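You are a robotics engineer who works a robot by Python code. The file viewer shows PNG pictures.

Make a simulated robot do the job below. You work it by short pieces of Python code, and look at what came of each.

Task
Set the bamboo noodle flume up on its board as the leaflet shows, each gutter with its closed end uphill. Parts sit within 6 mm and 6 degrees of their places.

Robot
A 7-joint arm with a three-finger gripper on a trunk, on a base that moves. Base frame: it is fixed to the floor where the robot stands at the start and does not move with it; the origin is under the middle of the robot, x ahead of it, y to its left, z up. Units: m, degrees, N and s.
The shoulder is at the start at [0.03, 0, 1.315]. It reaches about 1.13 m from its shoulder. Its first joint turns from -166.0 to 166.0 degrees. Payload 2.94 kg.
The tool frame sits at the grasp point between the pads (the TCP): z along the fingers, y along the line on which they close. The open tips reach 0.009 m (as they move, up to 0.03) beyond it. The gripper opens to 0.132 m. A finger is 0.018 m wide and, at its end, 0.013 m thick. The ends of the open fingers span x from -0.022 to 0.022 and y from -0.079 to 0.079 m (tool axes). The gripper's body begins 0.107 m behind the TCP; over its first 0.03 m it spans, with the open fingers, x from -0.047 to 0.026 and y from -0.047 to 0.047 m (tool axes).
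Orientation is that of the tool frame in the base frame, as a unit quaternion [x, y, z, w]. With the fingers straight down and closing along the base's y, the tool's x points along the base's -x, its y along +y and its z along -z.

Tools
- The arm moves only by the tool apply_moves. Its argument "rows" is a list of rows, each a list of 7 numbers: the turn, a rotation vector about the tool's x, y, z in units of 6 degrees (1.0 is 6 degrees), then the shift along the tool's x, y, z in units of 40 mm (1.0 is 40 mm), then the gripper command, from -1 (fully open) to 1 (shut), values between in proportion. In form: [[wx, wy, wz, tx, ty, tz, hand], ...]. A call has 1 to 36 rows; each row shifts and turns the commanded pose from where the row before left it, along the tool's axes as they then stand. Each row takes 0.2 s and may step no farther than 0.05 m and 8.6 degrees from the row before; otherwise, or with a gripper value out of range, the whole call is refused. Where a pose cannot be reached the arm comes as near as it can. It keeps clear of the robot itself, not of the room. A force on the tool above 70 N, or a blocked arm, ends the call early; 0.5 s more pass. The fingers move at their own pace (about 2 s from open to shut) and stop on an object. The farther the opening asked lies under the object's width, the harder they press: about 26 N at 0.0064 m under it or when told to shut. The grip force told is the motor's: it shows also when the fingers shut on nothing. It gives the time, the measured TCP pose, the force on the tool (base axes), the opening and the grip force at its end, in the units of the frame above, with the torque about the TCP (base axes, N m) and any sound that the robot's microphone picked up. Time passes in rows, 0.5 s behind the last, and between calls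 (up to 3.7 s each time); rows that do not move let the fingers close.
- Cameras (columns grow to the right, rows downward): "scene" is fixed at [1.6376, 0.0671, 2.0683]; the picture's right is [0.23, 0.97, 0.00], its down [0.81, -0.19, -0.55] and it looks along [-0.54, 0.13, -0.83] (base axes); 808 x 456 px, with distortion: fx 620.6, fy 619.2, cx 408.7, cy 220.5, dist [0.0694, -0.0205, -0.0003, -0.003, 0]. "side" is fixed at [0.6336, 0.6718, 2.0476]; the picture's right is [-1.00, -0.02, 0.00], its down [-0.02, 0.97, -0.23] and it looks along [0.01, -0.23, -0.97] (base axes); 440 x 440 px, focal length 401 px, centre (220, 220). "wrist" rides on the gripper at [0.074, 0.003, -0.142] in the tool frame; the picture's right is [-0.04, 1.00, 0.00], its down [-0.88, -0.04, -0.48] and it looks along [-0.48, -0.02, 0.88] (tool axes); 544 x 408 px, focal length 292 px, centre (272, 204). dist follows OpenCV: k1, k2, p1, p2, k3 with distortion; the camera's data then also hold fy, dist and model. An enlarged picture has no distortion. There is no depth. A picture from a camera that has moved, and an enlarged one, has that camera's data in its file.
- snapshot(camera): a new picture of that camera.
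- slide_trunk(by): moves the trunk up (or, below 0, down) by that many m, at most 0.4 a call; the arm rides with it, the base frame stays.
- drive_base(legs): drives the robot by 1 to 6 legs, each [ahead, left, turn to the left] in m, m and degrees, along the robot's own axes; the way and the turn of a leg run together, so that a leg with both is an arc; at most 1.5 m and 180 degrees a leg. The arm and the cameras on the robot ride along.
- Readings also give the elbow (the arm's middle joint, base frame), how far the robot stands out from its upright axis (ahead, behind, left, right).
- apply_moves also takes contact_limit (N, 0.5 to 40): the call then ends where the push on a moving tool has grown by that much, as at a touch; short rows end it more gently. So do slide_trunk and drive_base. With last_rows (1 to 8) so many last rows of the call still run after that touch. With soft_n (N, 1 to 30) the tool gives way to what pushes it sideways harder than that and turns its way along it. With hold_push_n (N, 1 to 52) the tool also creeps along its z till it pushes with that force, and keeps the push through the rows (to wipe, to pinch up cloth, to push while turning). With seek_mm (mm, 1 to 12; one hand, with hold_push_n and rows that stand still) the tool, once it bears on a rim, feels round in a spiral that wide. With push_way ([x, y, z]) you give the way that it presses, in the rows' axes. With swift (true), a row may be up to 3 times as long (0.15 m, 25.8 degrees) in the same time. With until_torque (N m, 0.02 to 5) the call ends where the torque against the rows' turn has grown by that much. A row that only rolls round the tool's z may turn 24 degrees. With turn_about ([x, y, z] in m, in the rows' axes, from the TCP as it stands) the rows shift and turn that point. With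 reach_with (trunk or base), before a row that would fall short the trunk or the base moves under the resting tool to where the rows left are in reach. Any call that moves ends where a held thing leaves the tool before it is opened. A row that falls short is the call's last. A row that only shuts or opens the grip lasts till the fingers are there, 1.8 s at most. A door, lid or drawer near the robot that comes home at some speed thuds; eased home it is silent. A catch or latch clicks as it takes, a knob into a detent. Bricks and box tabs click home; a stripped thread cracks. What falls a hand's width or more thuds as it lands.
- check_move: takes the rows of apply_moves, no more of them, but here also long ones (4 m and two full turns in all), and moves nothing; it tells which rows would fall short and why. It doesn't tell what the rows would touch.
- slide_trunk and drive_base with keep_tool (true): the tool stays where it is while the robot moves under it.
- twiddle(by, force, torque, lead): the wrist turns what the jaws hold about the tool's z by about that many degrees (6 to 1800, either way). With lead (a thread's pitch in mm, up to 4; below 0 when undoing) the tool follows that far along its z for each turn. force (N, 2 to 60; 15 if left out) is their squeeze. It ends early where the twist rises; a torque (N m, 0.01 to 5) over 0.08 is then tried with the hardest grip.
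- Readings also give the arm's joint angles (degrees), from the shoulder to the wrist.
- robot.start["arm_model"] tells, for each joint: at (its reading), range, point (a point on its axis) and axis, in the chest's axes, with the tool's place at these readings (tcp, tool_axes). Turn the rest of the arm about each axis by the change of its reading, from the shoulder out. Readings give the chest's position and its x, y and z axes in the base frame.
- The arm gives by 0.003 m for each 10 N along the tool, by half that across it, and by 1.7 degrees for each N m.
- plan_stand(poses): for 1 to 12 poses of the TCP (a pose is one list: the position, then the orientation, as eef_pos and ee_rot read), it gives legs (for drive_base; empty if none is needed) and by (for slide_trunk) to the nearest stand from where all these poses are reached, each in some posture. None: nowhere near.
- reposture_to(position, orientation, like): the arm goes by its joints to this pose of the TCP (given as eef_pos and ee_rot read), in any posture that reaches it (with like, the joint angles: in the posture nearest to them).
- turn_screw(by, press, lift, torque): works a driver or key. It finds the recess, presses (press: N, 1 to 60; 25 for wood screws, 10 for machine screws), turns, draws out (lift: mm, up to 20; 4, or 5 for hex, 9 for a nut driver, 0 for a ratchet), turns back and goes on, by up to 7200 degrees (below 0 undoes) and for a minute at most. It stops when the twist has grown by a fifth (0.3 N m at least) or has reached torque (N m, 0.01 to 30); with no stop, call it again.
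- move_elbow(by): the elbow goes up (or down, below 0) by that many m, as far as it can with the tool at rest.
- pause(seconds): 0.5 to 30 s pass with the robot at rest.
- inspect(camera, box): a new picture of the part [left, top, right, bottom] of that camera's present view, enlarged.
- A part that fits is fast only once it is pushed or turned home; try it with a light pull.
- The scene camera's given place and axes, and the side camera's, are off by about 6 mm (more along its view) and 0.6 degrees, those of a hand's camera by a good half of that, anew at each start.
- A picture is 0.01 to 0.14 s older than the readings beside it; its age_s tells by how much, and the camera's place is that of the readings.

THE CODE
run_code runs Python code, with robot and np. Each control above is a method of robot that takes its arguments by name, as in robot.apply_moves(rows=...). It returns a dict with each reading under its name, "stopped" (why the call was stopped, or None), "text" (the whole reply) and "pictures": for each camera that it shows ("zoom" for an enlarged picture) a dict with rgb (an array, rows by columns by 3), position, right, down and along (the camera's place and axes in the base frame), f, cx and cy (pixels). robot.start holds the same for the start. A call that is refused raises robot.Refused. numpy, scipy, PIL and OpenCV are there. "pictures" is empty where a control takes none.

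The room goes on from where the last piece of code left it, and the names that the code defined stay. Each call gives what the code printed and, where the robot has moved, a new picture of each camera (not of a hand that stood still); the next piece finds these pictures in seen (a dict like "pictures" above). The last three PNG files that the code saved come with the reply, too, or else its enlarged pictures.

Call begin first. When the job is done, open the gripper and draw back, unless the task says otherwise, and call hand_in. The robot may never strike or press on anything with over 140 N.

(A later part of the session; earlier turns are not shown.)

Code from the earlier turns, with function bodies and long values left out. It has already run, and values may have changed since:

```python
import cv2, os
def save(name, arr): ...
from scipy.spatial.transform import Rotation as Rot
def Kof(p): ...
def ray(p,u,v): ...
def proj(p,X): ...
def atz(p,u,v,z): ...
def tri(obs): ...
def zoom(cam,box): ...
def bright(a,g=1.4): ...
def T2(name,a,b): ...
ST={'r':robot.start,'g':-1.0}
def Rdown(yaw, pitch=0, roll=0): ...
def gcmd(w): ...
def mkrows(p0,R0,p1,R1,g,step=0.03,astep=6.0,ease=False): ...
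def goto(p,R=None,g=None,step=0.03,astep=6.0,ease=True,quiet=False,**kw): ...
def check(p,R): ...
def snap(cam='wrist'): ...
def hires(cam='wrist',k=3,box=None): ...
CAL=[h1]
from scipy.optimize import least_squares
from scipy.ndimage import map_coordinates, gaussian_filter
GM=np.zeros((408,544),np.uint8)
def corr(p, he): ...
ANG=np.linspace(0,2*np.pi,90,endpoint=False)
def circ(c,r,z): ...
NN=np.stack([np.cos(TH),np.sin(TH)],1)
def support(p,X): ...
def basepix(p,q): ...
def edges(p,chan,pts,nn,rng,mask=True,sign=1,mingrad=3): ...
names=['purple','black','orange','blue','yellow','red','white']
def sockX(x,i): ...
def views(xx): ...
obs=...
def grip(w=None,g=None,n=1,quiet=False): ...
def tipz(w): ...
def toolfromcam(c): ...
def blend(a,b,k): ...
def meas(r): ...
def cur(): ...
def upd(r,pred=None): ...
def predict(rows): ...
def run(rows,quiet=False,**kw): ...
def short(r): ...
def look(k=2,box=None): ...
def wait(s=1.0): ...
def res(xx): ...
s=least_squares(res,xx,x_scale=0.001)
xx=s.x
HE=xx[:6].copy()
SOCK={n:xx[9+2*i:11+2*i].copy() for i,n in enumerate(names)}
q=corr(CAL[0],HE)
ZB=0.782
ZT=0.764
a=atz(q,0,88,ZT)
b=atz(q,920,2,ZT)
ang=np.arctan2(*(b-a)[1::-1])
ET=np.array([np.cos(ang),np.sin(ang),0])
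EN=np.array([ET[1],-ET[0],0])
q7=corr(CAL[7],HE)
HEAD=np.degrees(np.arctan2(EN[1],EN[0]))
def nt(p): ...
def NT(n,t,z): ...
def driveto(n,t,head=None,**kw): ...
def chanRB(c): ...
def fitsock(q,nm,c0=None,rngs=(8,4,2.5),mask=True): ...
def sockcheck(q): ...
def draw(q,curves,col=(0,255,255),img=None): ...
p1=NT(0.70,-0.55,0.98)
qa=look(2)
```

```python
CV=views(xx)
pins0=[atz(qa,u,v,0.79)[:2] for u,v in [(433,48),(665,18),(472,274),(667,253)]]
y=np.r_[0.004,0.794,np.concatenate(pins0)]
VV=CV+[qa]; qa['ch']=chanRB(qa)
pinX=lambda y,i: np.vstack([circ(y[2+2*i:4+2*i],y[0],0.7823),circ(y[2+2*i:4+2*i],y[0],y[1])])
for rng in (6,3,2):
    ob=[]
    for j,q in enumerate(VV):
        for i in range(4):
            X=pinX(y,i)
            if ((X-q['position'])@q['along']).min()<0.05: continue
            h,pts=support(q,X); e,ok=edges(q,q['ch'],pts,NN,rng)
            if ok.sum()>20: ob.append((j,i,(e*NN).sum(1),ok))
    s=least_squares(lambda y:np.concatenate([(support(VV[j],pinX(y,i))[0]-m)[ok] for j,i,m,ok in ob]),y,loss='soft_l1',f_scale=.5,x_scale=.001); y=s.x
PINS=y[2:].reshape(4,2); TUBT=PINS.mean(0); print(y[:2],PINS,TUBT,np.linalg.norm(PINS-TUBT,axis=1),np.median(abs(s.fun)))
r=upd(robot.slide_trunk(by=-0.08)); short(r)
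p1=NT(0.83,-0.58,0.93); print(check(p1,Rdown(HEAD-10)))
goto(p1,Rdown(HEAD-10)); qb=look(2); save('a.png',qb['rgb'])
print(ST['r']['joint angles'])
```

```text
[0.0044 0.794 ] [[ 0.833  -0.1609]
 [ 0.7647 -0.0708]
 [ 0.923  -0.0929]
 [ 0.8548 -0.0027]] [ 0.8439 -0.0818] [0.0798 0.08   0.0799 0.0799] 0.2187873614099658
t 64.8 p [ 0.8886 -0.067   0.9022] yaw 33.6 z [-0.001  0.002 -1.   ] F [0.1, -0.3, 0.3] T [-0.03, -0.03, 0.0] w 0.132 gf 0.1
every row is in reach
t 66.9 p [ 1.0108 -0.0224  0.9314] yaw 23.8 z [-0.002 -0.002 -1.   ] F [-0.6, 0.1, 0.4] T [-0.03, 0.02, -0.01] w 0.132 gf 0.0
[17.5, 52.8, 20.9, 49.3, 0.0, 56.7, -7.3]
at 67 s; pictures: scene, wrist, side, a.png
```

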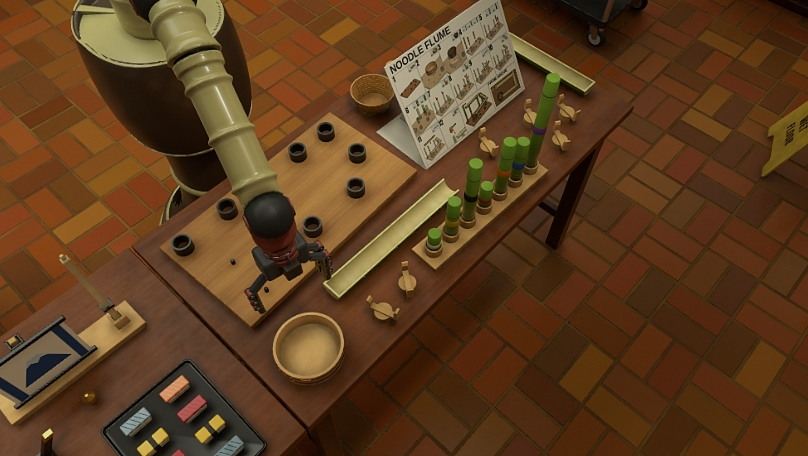

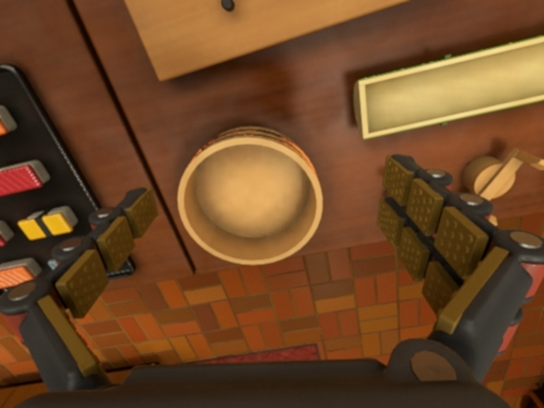

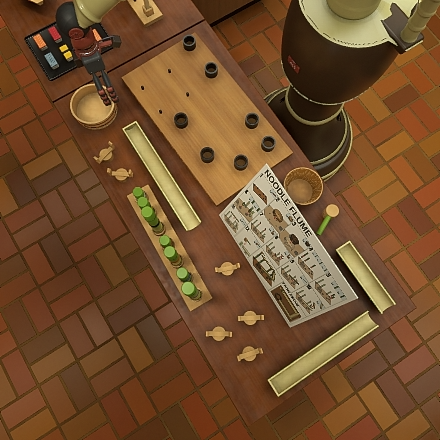

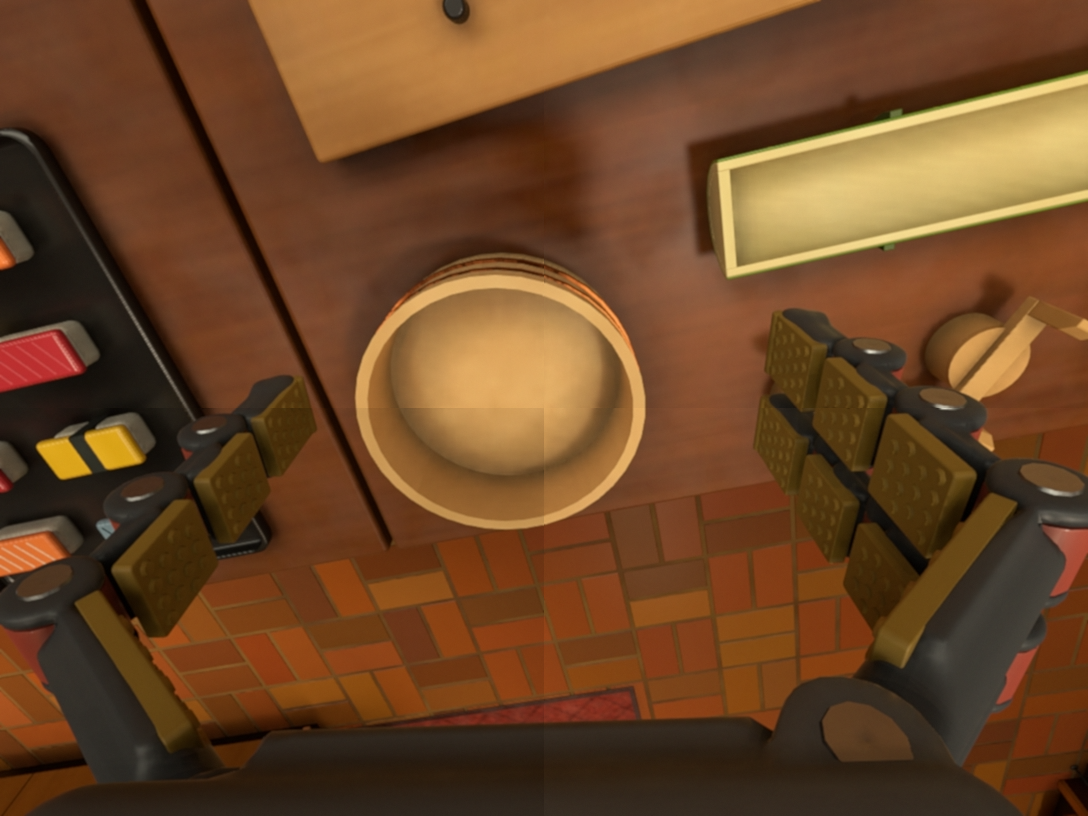

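```python
def gray(q): return gaussian_filter(q['rgb'].astype(float).mean(2),0.7)
def fitcurve(qs,chs,model,y0,rngs=(10,5,3),sign=-1,prior=None,mask=True,mingrad=2,verbose=True):
    # model(y) -> list of (N,3) polylines (closed circles) ; normals from the image tangent, oriented away from the polyline's centre
    y=np.array(y0,float)
    for rng in rngs:
        ob=[]
        for j,(q,ch) in enumerate(zip(qs,chs)):
            for i,X in enumerate(model(y)):
                a=proj(q,X)-0.5; t=np.gradient(a,axis=0); n=np.c_[t[:,1],-t[:,0]]; n/=np.linalg.norm(n,axis=1)[:,None]
                if ((a-a.mean(0))*n).sum()<0: n=-n
                sg=sign[i] if isinstance(sign,(list,tuple)) else sign
                e,ok=edges(q,ch,a,n,rng,mask,sg,mingrad); ob.append((j,i,e,n,ok))
        def rs(y):
            M=model(y)
            return np.concatenate([(((proj(qs[j],M[i])-0.5)-e)*n).sum(1)[ok] for j,i,e,n,ok in ob]+([prior(y)] if prior else []))
        s=least_squares(rs,y,loss='soft_l1',f_scale=.5,x_scale=.001); y=s.x
    if verbose: print('fit',y,'med',np.median(abs(s.fun)).round(2),'n',len(s.fun))
    return y
def crop(q,im,X,half=150,k=1):
    u,v=proj(q,X)[0].astype(int); im=cv2.copyMakeBorder(im,half,half,half,half,cv2.BORDER_CONSTANT)
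    u=int(np.clip(u,0,im.shape[1]-2*half)); v=int(np.clip(v,0,im.shape[0]-2*half))
    o=im[v:v+2*half,u:u+2*half]
    return o if k==1 else cv2.resize(o,None,fx=k,fy=k,interpolation=cv2.INTER_CUBIC)
print(tri([(qa,459,524),(qb,500,400)]))
c0=tri([(qa,459,524),(qb,500,400)])[0]
TUB=fitcurve([qa,qb,CV[0]],[gray(qa),gray(qb),gray(CV[0])],lambda y:[circ(y,y[3],y[2]),circ(y,y[4],y[2])],[c0[0],c0[1],c0[2],0.072,0.066],sign=[-1,1])
cv=[circ(TUB,TUB[3],TUB[2]),circ(TUB,TUB[4],TUB[2]),circ(TUB,TUB[3],ZT)]
save('a.png',np.hstack([crop(q,draw(q,cv),TUB[:3],170,1.5) for q in (qa,qb,CV[0])]))
```

```text
(array([ 1.0797, -0.0198,  0.8031]), [0.5, 0.5])
fit [ 1.0859 -0.0163  0.8082  0.0752  0.0688] med 0.34 n 534
at 67 s; pictures: a.png
```

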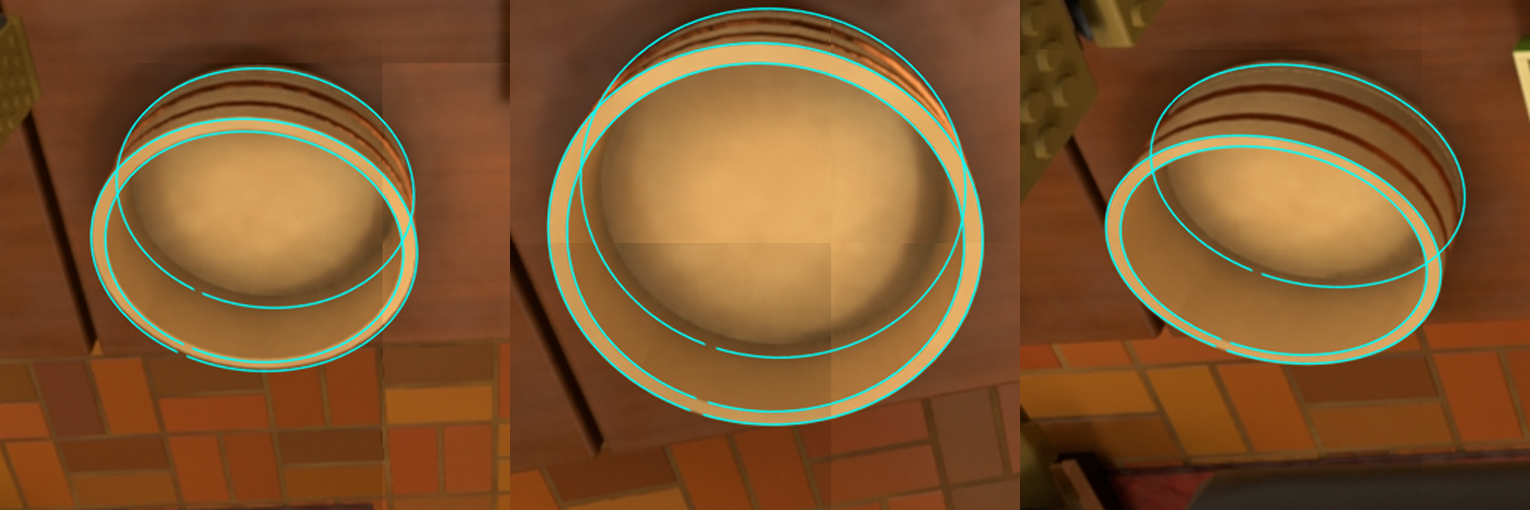

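```python
ZT=0.762
def dirv(a): return np.array([np.cos(np.radians(a)),np.sin(np.radians(a)),0])
BANG=np.degrees(np.arctan2(*(SOCK['orange']-SOCK['purple'])[::-1])); print(BANG)
aG=BANG-90   # direction from the gripped rim to the centre
Rg=Rdown(aG-90); print(Rg.as_matrix()[:,1],dirv(aG))
pg=np.r_[TUB[:2],0.805]-0.0702*dirv(aG)
print(check(pg,Rg))
goto(pg+[0,0,0.07],Rg,g=gcmd(0.036))
q=look(2); save('a.png',draw(q,[circ(TUB,TUB[3],TUB[2]),circ(TUB,TUB[4],TUB[2]),pg]))
```

```text
127.13993711499337
[0.7972 0.6038 0.    ] [0.7972 0.6038 0.    ]
every row is in reach
t 70.5 p [ 1.0314 -0.0572  0.8725] yaw -53.0 z [ 0.003  0.001 -1.   ] F [0.2, 0.0, -0.1] T [0.0, 0.0, 0.02] w 0.0356 gf 0.0
at 70 s; pictures: scene, wrist, side, a.png
```

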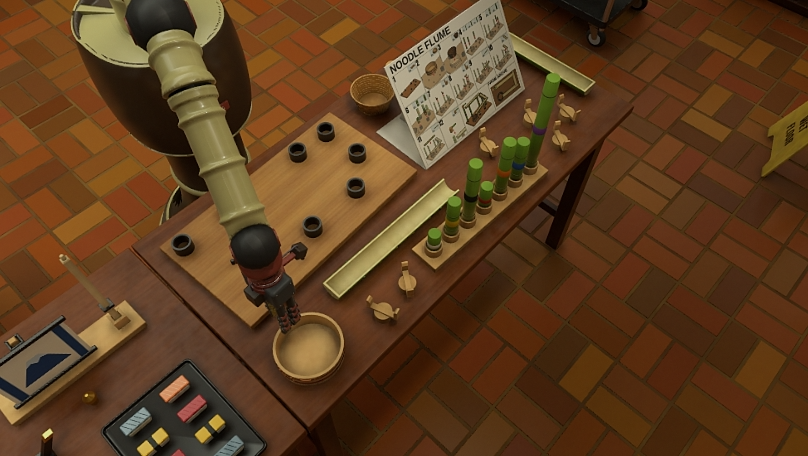

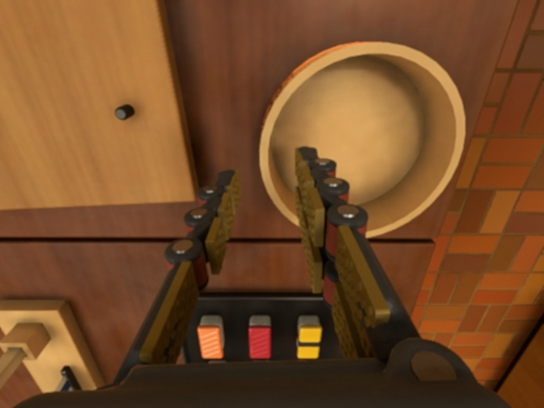

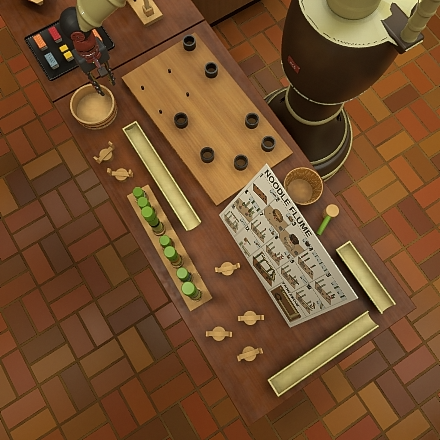

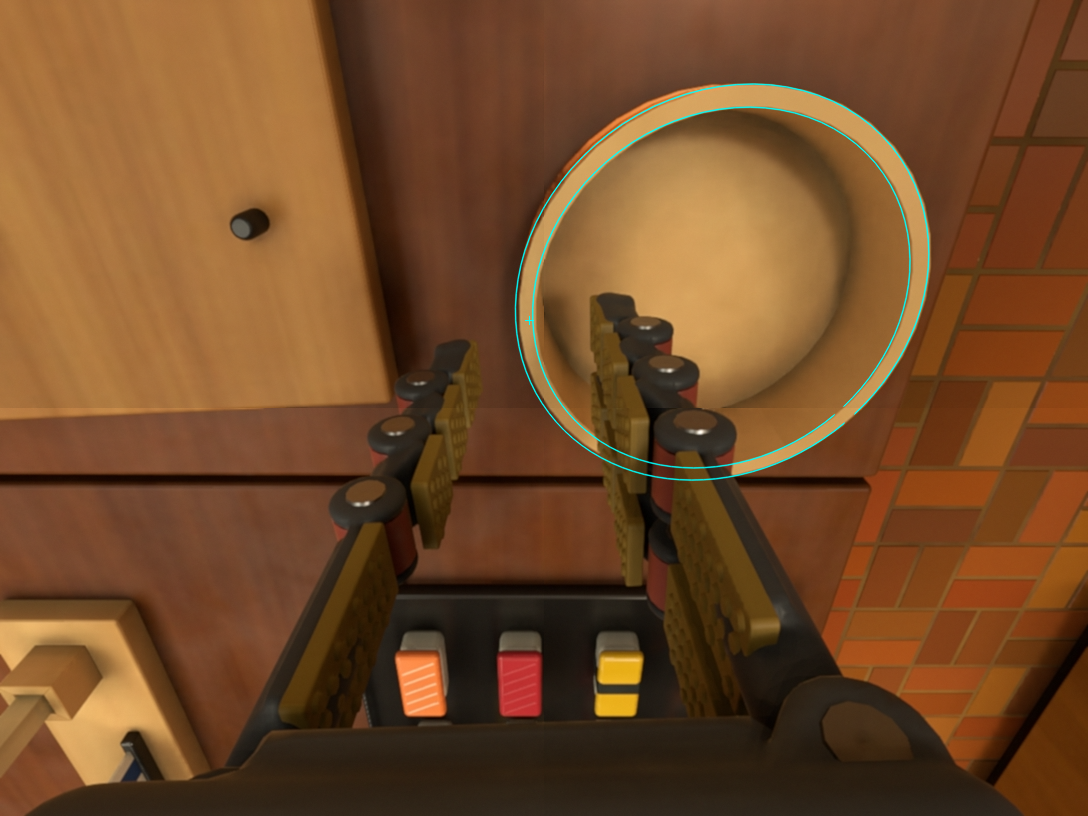

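```python
qc=q
TUB=fitcurve([qa,qb,CV[0],qc],[gray(qa),gray(qb),gray(CV[0]),gray(qc)],lambda y:[circ(y,y[3],y[2]),circ(y,y[4],y[2])],TUB,rngs=(4,3),sign=[-1,1])
pg=np.r_[TUB[:2],0.804]-0.0695*dirv(aG)
r=goto(pg,Rg,step=0.008,contact_limit=5)
if not r['stopped']:
    grip(0.016,n=1); r=grip(g=1,n=3)
    goto(pg+[0,0,0.012],step=0.004)
    r=wait(1); short(r)
```

```text
fit [ 1.0871 -0.016   0.8069  0.0755  0.0691] med 0.71 n 650
t 73.8 p [ 1.0308 -0.0577  0.8042] yaw -52.8 z [ 0.003  0.001 -1.   ] F [0.0, 0.1, -0.3] T [0.01, -0.02, -0.01] w 0.0356 gf 0.1
t 74.8 p [ 1.0323 -0.058   0.8045] yaw -52.8 z [ 0.001  0.002 -1.   ] F [-0.2, 0.3, -0.6] T [-0.02, -0.01, -0.01] w 0.0156 gf 0.2
   | mean force: [-0.13, 0.27, -0.14]
t 76.2 p [ 1.0322 -0.0576  0.8053] yaw -52.8 z [ 0.009  0.009 -1.   ] F [0.4, 0.1, 2.7] T [0.27, -0.31, 0.05] w 0.0111 gf 26.3
   | mean force: [-0.34, 0.13, 1.19]
t 77.8 p [ 1.0323 -0.0595  0.8153] yaw -52.8 z [-0.002  0.001 -1.   ] F [0.5, 0.1, -1.1] T [-0.03, 0.07, 0.02] w 0.0111 gf 26.0
t 78.8 p [ 1.0328 -0.0594  0.8157] yaw -52.8 z [ 0.004  0.007 -1.   ] F [-0.6, -0.8, -0.8] T [-0.04, 0.06, 0.02] w 0.0111 gf 25.7
   | mean force: [-0.07, -0.05, -1.0]
at 79 s; pictures: scene, wrist, side
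```

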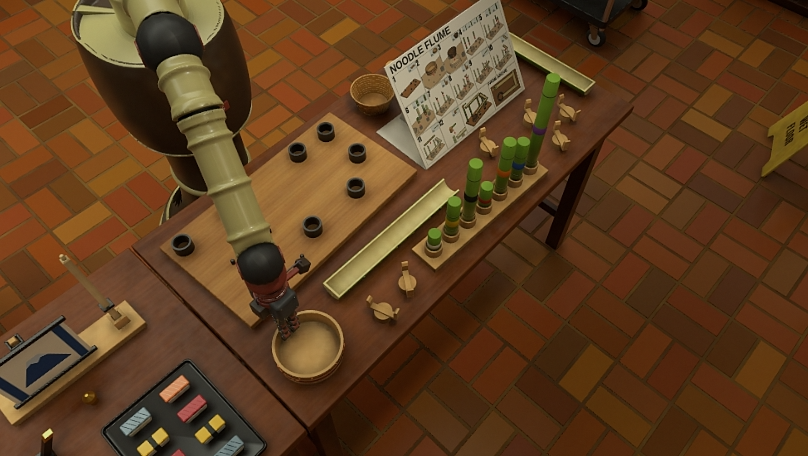

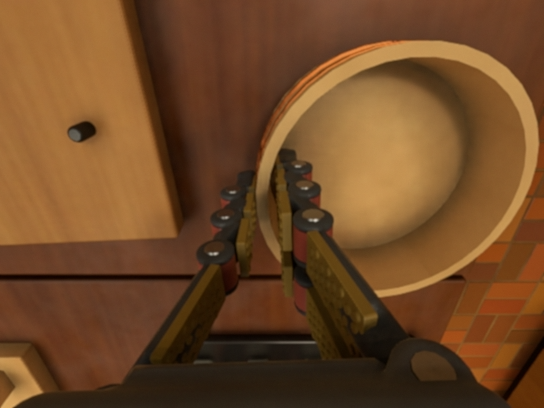

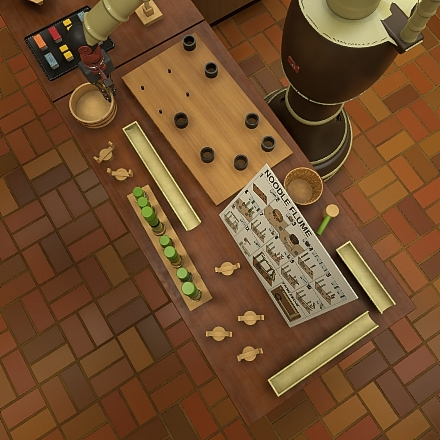

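```python
goto(pg+[0,0,0.07],Rg)
pt=np.r_[TUBT,0.804+0.02]-0.0695*dirv(aG)
goto(pt+[0,0,0.05],Rg)
q=look(2)
def circ3(c,r,tilt,dz=0):
    R=Rot.from_rotvec([tilt[0],tilt[1],0])
    return np.array(c[:3])+R.apply(np.stack([r*np.cos(ANG),r*np.sin(ANG),np.full_like(ANG,dz)],1))
GM0=GM.copy()
def setmask(kind):
    GM[:]=0
    if kind=='open': GM[:]=GM0
    elif kind=='none': pass
    else:
        w=kind; a=272-w*900
        cv2.fillPoly(GM,[np.array([(100,408),(120,380),(195-w*1500,250),(235-w*900,165),(262-w*800,165),(262-w*900,280),(215-w*900,360),(310+w*900,360),(268+w*900,290),(268+w*700,140),(310+w*900,140),(345+w*1500,210),(420+w*500,340),(544,380),(544,408)],np.int32)],1)
setmask(0.011)
pc=cur()[0]+cur()[1].apply([0,0.0695,-0.004])
yt=fitcurve([q],[gray(q)],lambda y:[circ3(y,0.075,y[3:5]),circ3(y,0.0687,y[3:5])],np.r_[pc,0,0],rngs=(16,8,4,3),sign=[-1,1])
print(np.degrees(yt[3:5]), cur()[1].inv().apply(yt[:3]-cur()[0]))
save('a.png',draw(q,[circ3(yt,0.075,yt[3:5]),circ3(yt,0.0687,yt[3:5]),circ3(yt,0.075,yt[3:5],-0.046)]+[circ(p,0.004,0.794) for p in PINS]))
```

```text
t 80.1 p [ 1.0314 -0.0577  0.8745] yaw -52.8 z [ 0.004 -0.006 -1.   ] F [0.4, 0.2, -0.4] T [-0.03, 0.08, 0.01] w 0.0111 gf 26.8
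t 83.0 p [ 0.7885 -0.1237  0.8753] yaw -52.8 z [-0.001 -0.002 -1.   ] F [-0.4, 1.0, -1.1] T [-0.05, 0.09, 0.0] w 0.0111 gf 25.9
fit [ 0.8435 -0.0813  0.875  -0.032   0.0386] med 0.26 n 127
[-1.8344  2.2133] [ 0.0009  0.069  -0.0009]
at 83 s; pictures: scene, wrist, side, a.png
```

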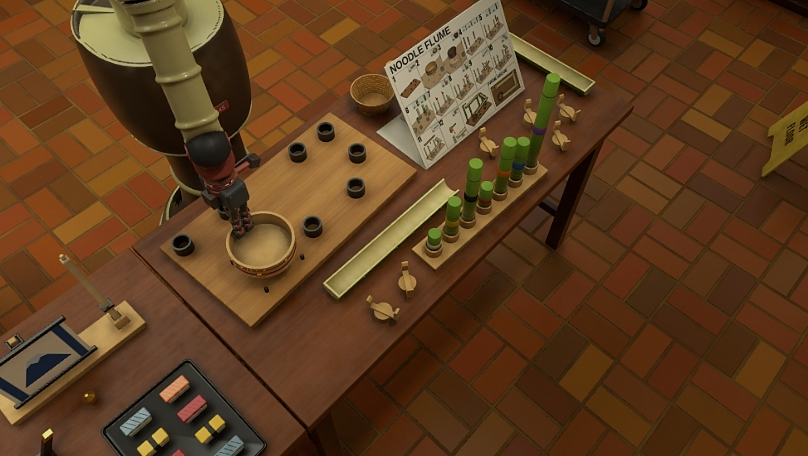

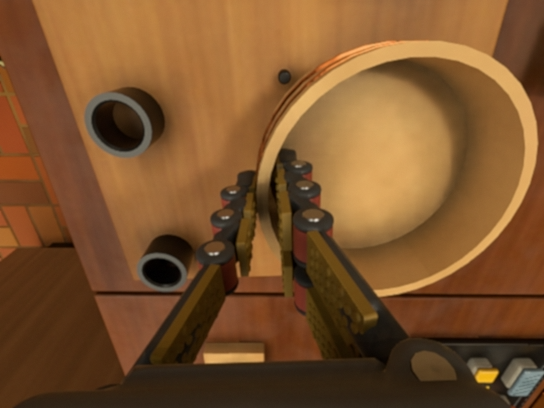

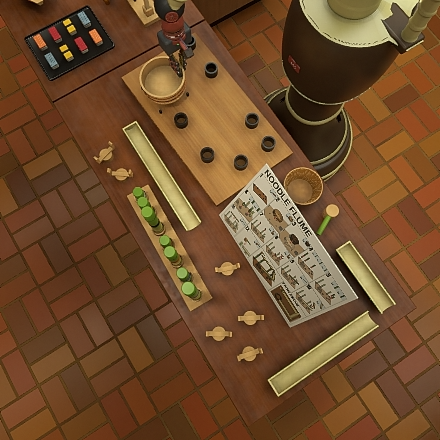

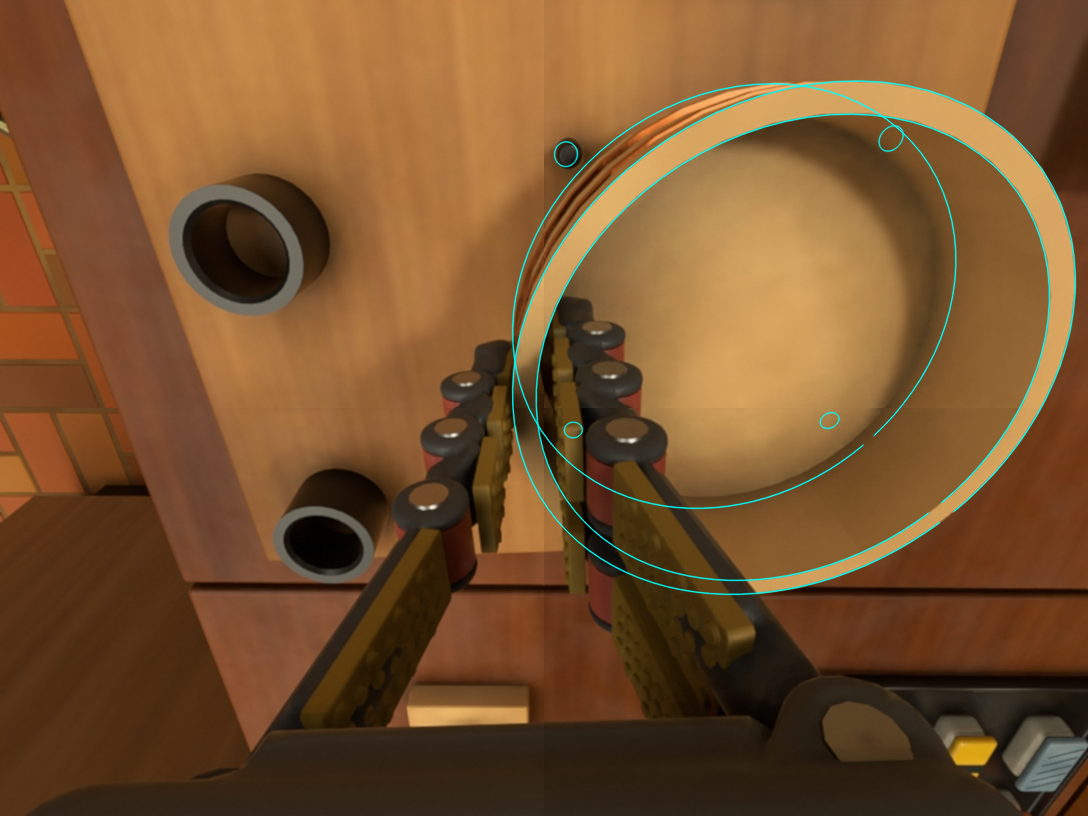

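```python
def retarget(po,Ro,pt,Rt,tool=None):
    # tool pose that takes a held object from (po,Ro) to (pt,Rt)
    p,R=tool or cur(); D=Rt*Ro.inv()
    return np.array(pt)+D.apply(p-np.array(po)), D*R
I3=Rot.identity()
p1,R1=retarget(yt[:3],Rot.from_rotvec([yt[3],yt[4],0]),np.r_[TUBT,0.782+0.046+0.02],I3)
goto(p1,R1,step=0.01)
q=look(2)
yt=fitcurve([q],[gray(q)],lambda y:[circ3(y,0.075,y[3:5]),circ3(y,0.0687,y[3:5])],np.r_[TUBT,0.848,0,0],rngs=(8,4,3),sign=[-1,1]); print(yt[:2]-TUBT,np.degrees(yt[3:5]))
sockcheck(q)
p1,R1=retarget(yt[:3],Rot.from_rotvec([yt[3],yt[4],0]),np.r_[TUBT,0.782+0.046-0.006],I3)
r=goto(p1,R1,step=0.002,ease=False,contact_limit=3)
r=wait(1);short(r)
q=look(2)
yt=fitcurve([q],[gray(q)],lambda y:[circ3(y,0.075,y[3:5]),circ3(y,0.0687,y[3:5])],np.r_[TUBT,0.83,0,0],rngs=(12,4,3),sign=[-1,1]); print(yt[:2]-TUBT,np.degrees(yt[3:5]))
```

```text
t 84.6 p [ 0.787  -0.1239  0.8429] yaw -52.9 z [ 0.037  0.035 -0.999] F [-1.0, 0.2, -1.7] T [-0.1, 0.06, 0.01] w 0.0111 gf 26.0
fit [ 0.8437 -0.0815  0.8481  0.003  -0.0018] med 0.26 n 130
[-0.0002  0.0003] [ 0.1735 -0.1015]
purple [ 1. -0.] 0.3 21
black [1.  0.4] 0.5 35
t 87.1 p [ 0.7885 -0.1232  0.8266] yaw -52.9 z [ 0.039  0.034 -0.999] F [0.1, 0.1, -0.4] T [-0.06, 0.03, 0.0] w 0.0111 gf 26.7
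   | stopped in row 10: the force on the tool changed by as much as was asked; the commanded pose now lies on the row's line, as far along as the tool got
t 88.1 p [ 0.7885 -0.1232  0.8266] yaw -52.9 z [ 0.039  0.034 -0.999] F [0.4, -0.7, -1.0] T [-0.07, 0.0, 0.0] w 0.0111 gf 26.0
   | mean force: [0.28, -0.11, -0.8]
fit [ 0.845  -0.0811  0.8313  0.0004 -0.0018] med 0.26 n 131
[0.0011 0.0007] [ 0.0236 -0.1019]
at 88 s; pictures: scene, wrist, side, 173_zoom.png, 174_zoom.png, 175_zoom.png
```

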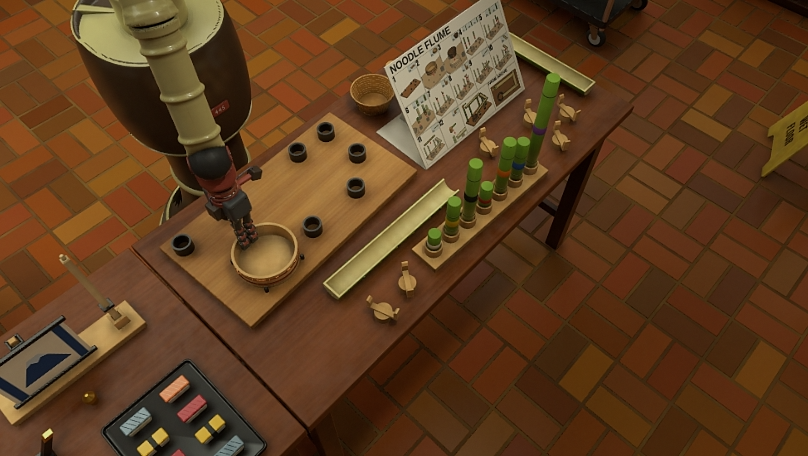

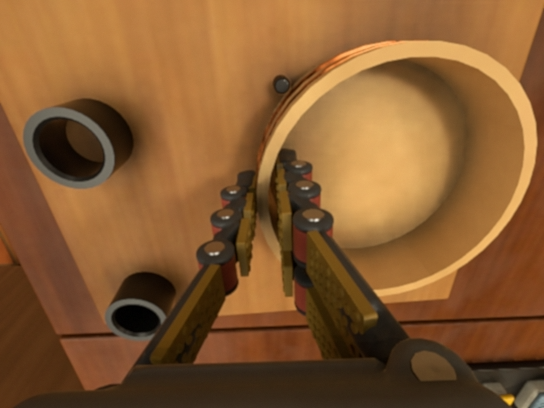

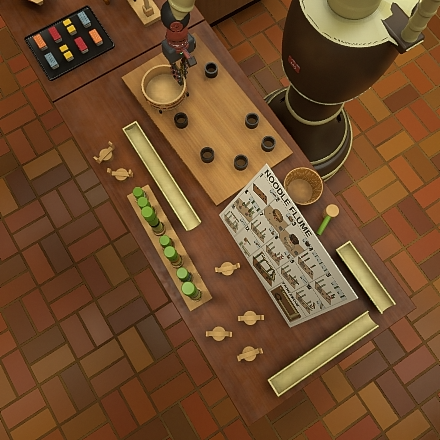

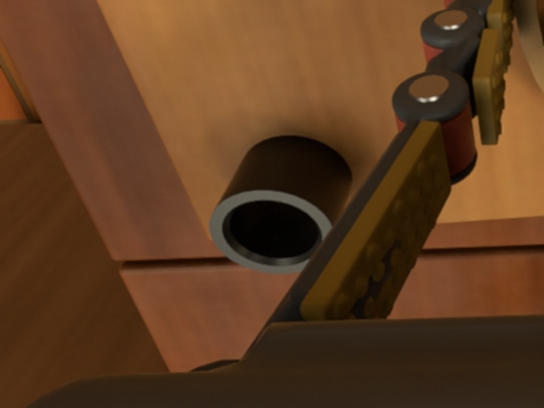

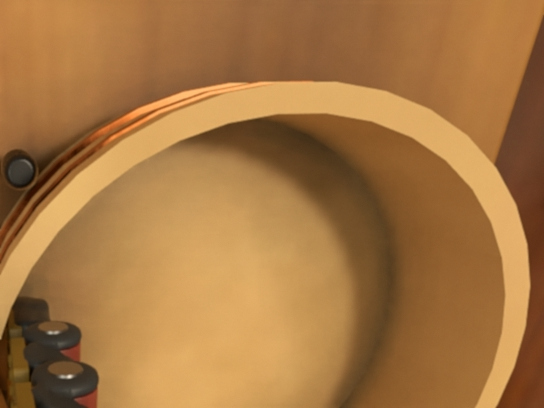

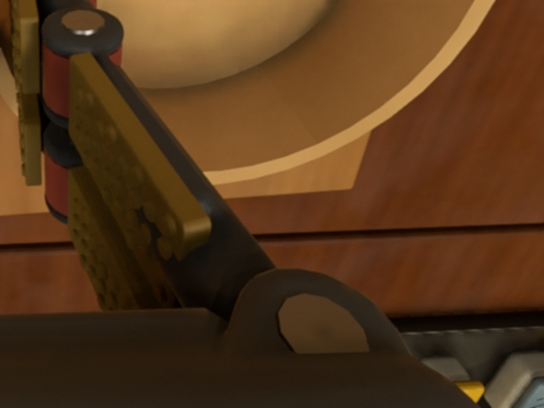

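```python
def dummy(): save('a.png',np.zeros((8,8,3),np.uint8))
grip(0.034,n=2)
p,R=cur(); goto(p+[0,0,0.07],R,step=0.01)
q=look(2); setmask(0.034)
yt=fitcurve([q],[gray(q)],lambda y:[circ3(y,0.075,y[3:5]),circ3(y,0.0687,y[3:5])],np.r_[TUBT,0.83,0,0],rngs=(12,4,3),sign=[-1,1]); print(yt[:2]-TUBT,np.degrees(yt[3:5]))
TUBP=yt[:3].copy()
goto(NT(0.55,-0.35,1.15),Rdown(HEAD),g=-1)
z=zoom('scene',[220,205,320,300]); zz=zoom('side',[125,45,205,125])
z5=zoom('side',[275,160,355,240])
save('a.png',np.hstack([z['rgb'][:440,150:650],zz['rgb'],z5['rgb']]))
print(nt([0.38,0.256]))
```

```text
t 89.3 p [ 0.7886 -0.123   0.8269] yaw -52.9 z [ 0.039  0.034 -0.999] F [0.4, 0.2, 0.5] T [0.02, -0.01, -0.01] w 0.034 gf 0.1
   | mean force: [-0.07, 0.01, -0.12]
t 92.3 p [ 0.7892 -0.1252  0.8966] yaw -52.9 z [ 0.036  0.031 -0.999] F [0.1, -0.7, 1.0] T [-0.02, -0.01, 0.03] w 0.034 gf 0.1
fit [ 0.8455 -0.0817  0.8311  0.0015 -0.0011] med 0.24 n 140
[0.0016 0.0001] [ 0.0856 -0.0647]
t 96.4 p [0.6467 0.0159 1.1491] yaw 33.8 z [ 0.002  0.001 -1.   ] F [-0.5, -0.2, 0.3] T [0.01, 0.05, 0.02] w 0.1321 gf 0.2
[0.4582 0.0023]
at 96 s; pictures: scene, wrist, side, a.png
```

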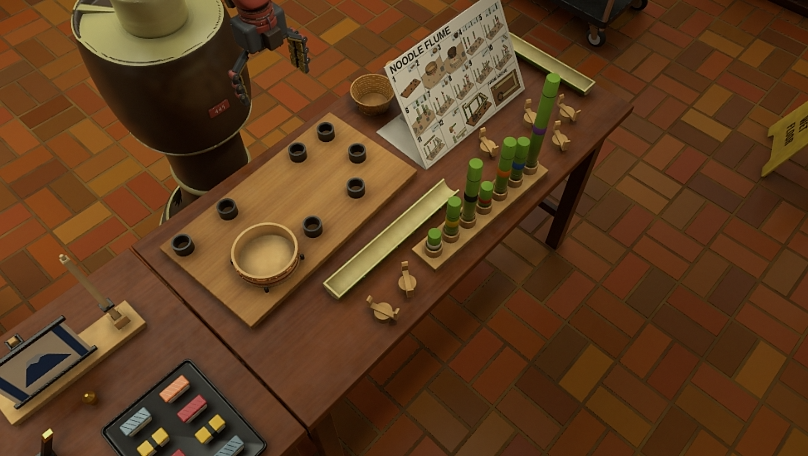

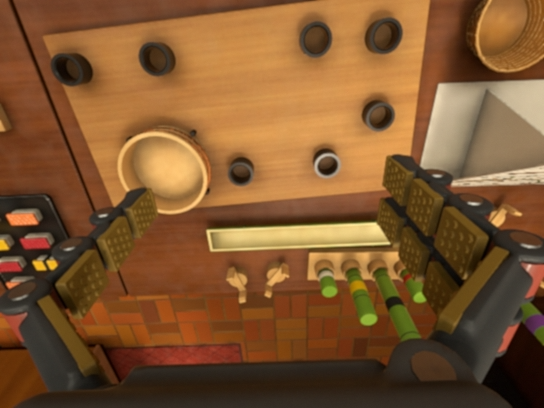

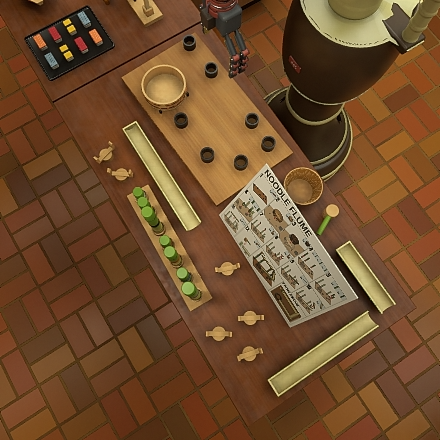

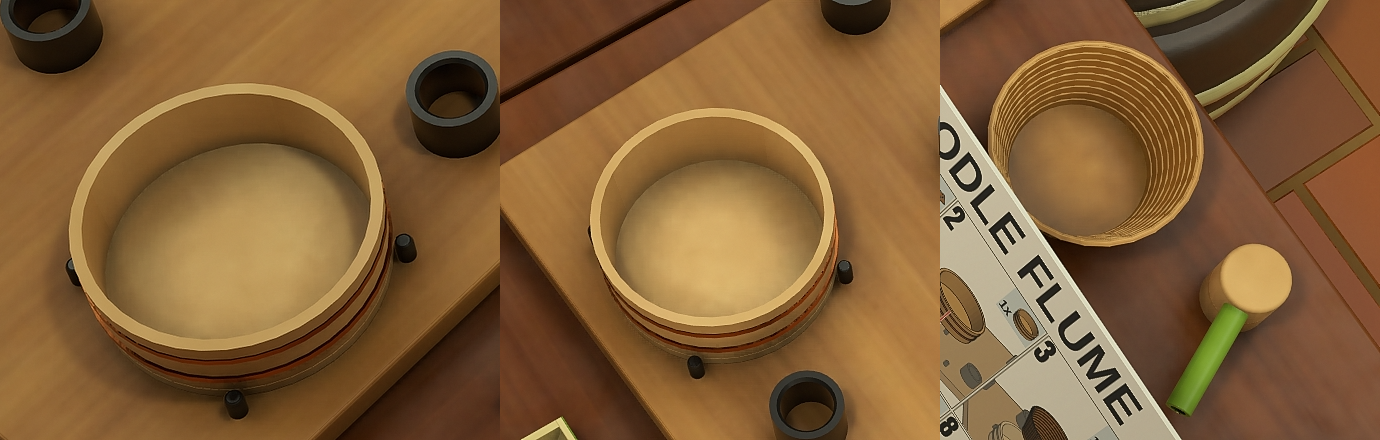

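```python
setmask('open'); ZT=0.760
goto(NT(0.45,-0.14,1.08),Rdown(HEAD+45)); qa=look(2)
goto(NT(0.44,0.0,1.0),Rdown(HEAD)); qb=look(2)
save('a.png',np.hstack([qa['rgb'][0:600,150:950],qb['rgb'][0:600,150:950]]))
print(ST['r']['joint angles'])
```

```text
t 99.9 p [0.4537 0.1304 1.0801] yaw 78.8 z [-0.001 -0.006 -1.   ] F [0.4, 0.0, -0.2] T [0.0, -0.02, -0.01] w 0.1321 gf 0.1
t 102.5 p [0.3657 0.2443 1.0006] yaw 33.5 z [-0.001 -0.002 -1.   ] F [0.0, 0.4, -0.6] T [0.02, 0.0, 0.02] w 0.1321 gf 0.0
[-44.2, 7.3, 38.8, 98.3, 0.1, 35.4, 44.6]
at 102 s; pictures: scene, wrist, side, a.png
```

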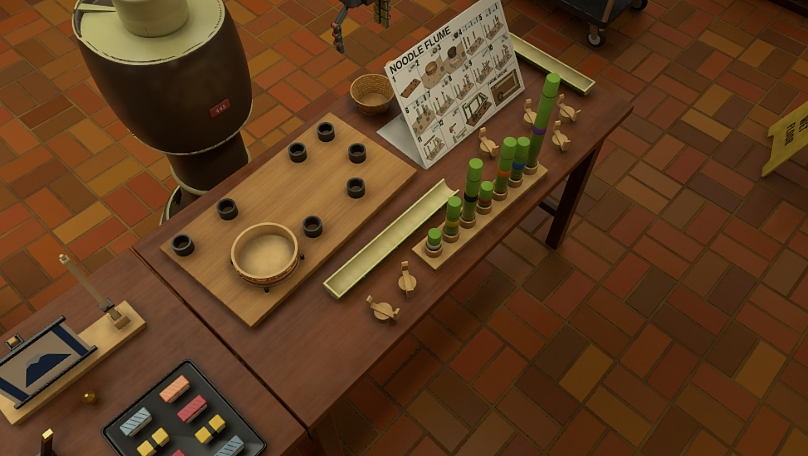

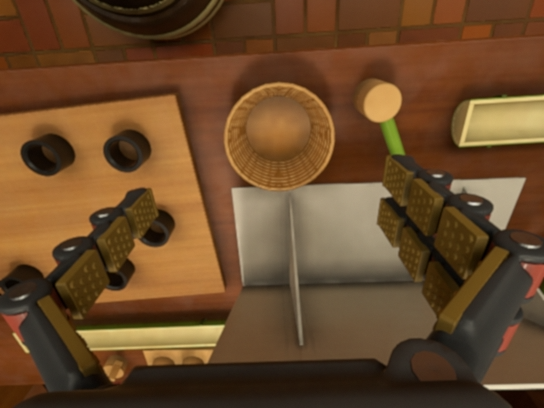

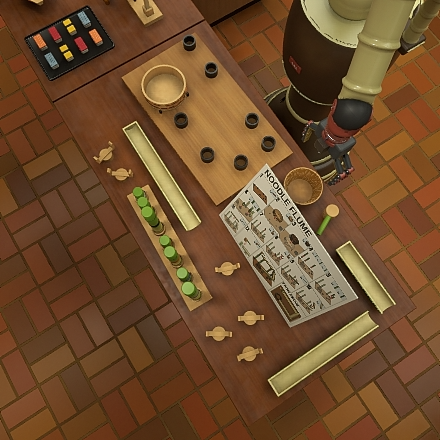

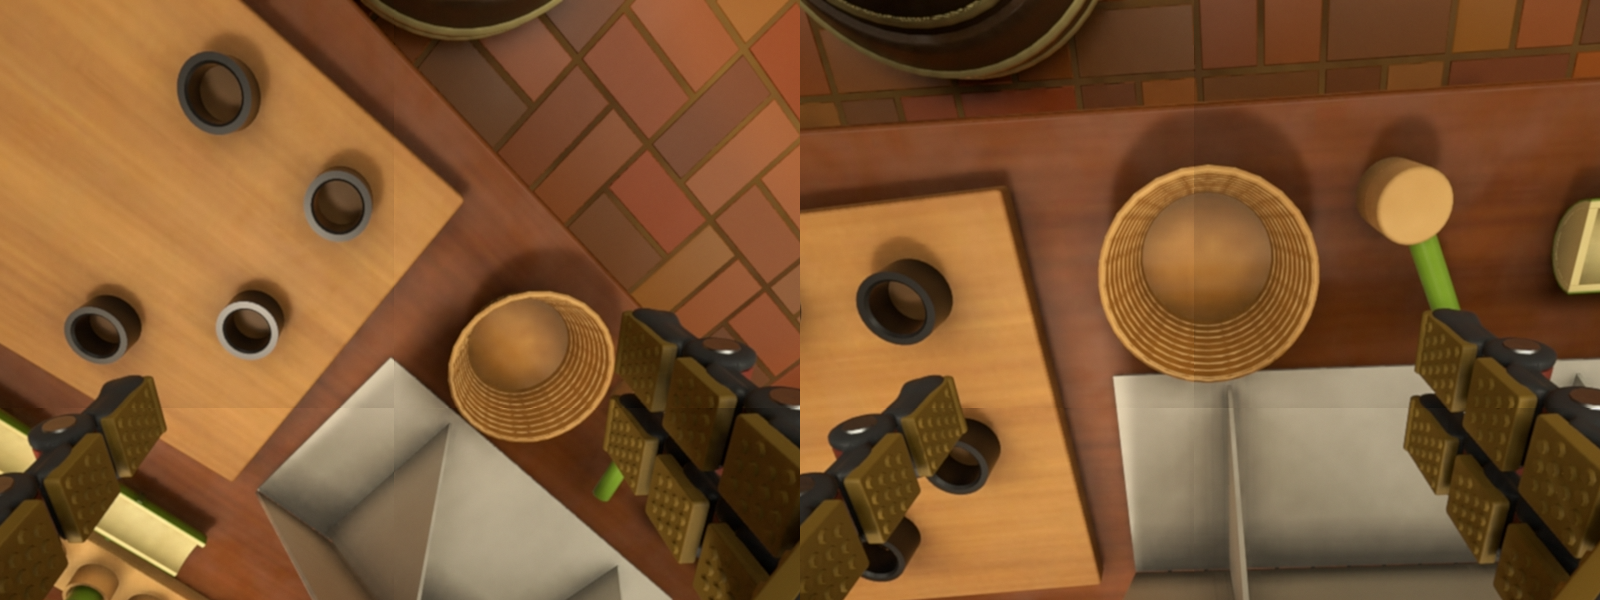

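```python
c0,e=tri([(qa,682,365),(qb,559,272)]); print(c0,e)
BK=fitcurve([qa,qb],[chanRB(qa)+gray(qa),chanRB(qb)+gray(qb)],lambda y:[circ(y,y[3],y[2])],[c0[0],c0[1],c0[2],0.062],rngs=(8,4,3),sign=-1)
print(nt(BK))
save('a.png',np.hstack([crop(q,draw(q,[circ(BK,BK[3],BK[2]),circ(BK,0.043,ZT+0.004)]),BK[:3],130,2) for q in (qa,qb)]))
sockcheck(qa)
```

```text
[0.374  0.2614 0.805 ] [0.4, 0.4]
fit [0.3761 0.2629 0.8042 0.0612] med 0.75 n 133
[0.4588 0.0102]
orange [0.1 0.9] 0.05 34
blue [0.3 0.7] 0.1 32
yellow [0.1 0.7] 0.23 35
red [-0.1  0.7] 0.24 36
white [-0.2  0.7] 0.24 27
at 102 s; pictures: a.png
```

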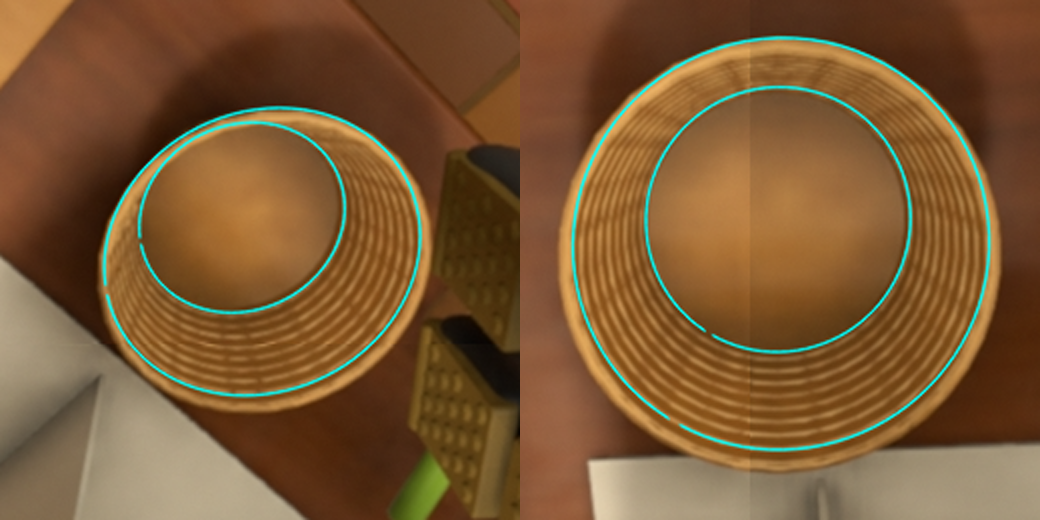

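```python
def fitpts(ob,y0):
    # ob: list of (q,u,v) on a level circle
    f=lambda y:np.array([np.linalg.norm(atz(q,u,v,y[2])[:2]-y[:2])-y[3] for q,u,v in ob])
    s=least_squares(f,y0,x_scale=.001); return s.x,s.fun*1000
ua,va=proj(qa,BK[:3])[0].astype(int); ub,vb=proj(qb,BK[:3])[0].astype(int)
A=lambda x,y:(qa,ua-130+x/2,va-130+y/2); B=lambda x,y:(qb,ub-130+(x-520)/2,vb-130+y/2)
y,e=fitpts([A(99,280),A(280,109),A(432,240),A(245,412),B(559,255),B(780,39),B(1000,250),B(780,471)],[0.376,0.263,0.82,0.062]);print(y,e.round(1))
BK=fitcurve([qa,qb],[chanRB(qa),chanRB(qb)],lambda y:[circ(y,y[3],y[2])],y,rngs=(3,2.5),sign=-1)
save('a.png',np.hstack([crop(q,draw(q,[circ(BK,BK[3],BK[2])]),BK[:3],130,2) for q in (qa,qb)]))
```

```text
[0.3771 0.2626 0.8141 0.0633] [-0.2  0.5  0.2 -0.  -0.1 -0.6  0.1  0.1]
fit [0.3774 0.2628 0.8144 0.0633] med 0.27 n 163
at 102 s; pictures: a.png
```

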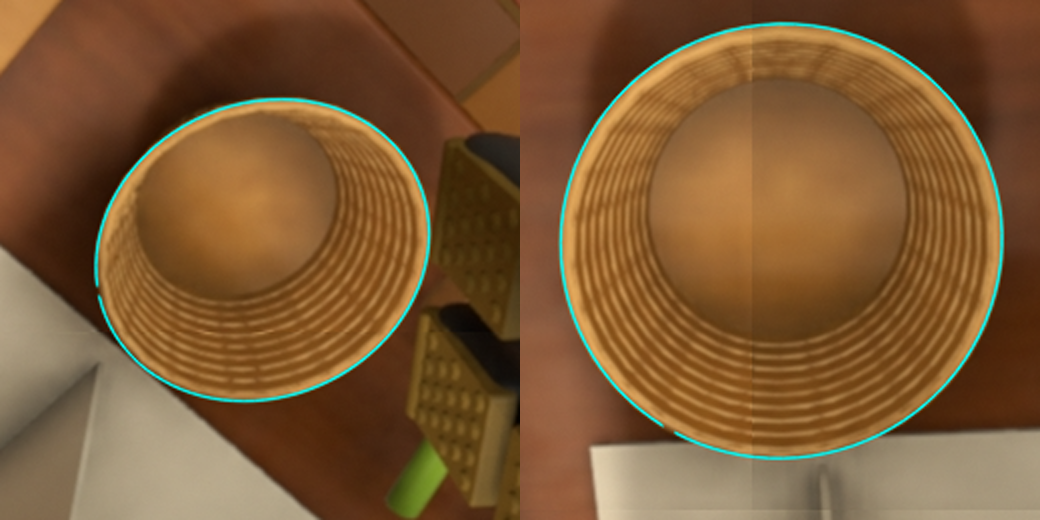

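```python
Rg=Rdown(HEAD)
goto(np.r_[BK[:2],0.84],Rg,step=0.02)
q=look(2)
y=fitcurve([q],[chanRB(q)],lambda y:[circ(y,0.0633,y[2])],BK[:3],rngs=(6,3),sign=-1)
p,R=cur(); print(R.inv().apply(y-p))
def padlines(p,R,w):
    L=[];z=tipz(w)
    for s,xs in ((-1,[(-.009,.009)]),(1,[(-.022,-.004),(.004,.022)])):
        for a,b in xs: L.append(p+R.apply([[a,s*w/2,z-0.02],[a,s*w/2,z],[b,s*w/2,z],[b,s*w/2,z-0.02]]))
    return L
save('a.png',draw(q,[circ(y,0.0633,y[2])]+padlines(p,R,0.132)))
```

```text
t 105.3 p [0.3788 0.2635 0.8397] yaw 33.5 z [-0.006  0.    -1.   ] F [-1.1, 0.7, -0.7] T [-0.02, 0.0, -0.01] w 0.1321 gf 0.1
fit [0.3785 0.2632 0.8162] med 0.36 n 90
[ 0.0002 -0.0002  0.0244]
at 105 s; pictures: scene, wrist, side, a.png
```

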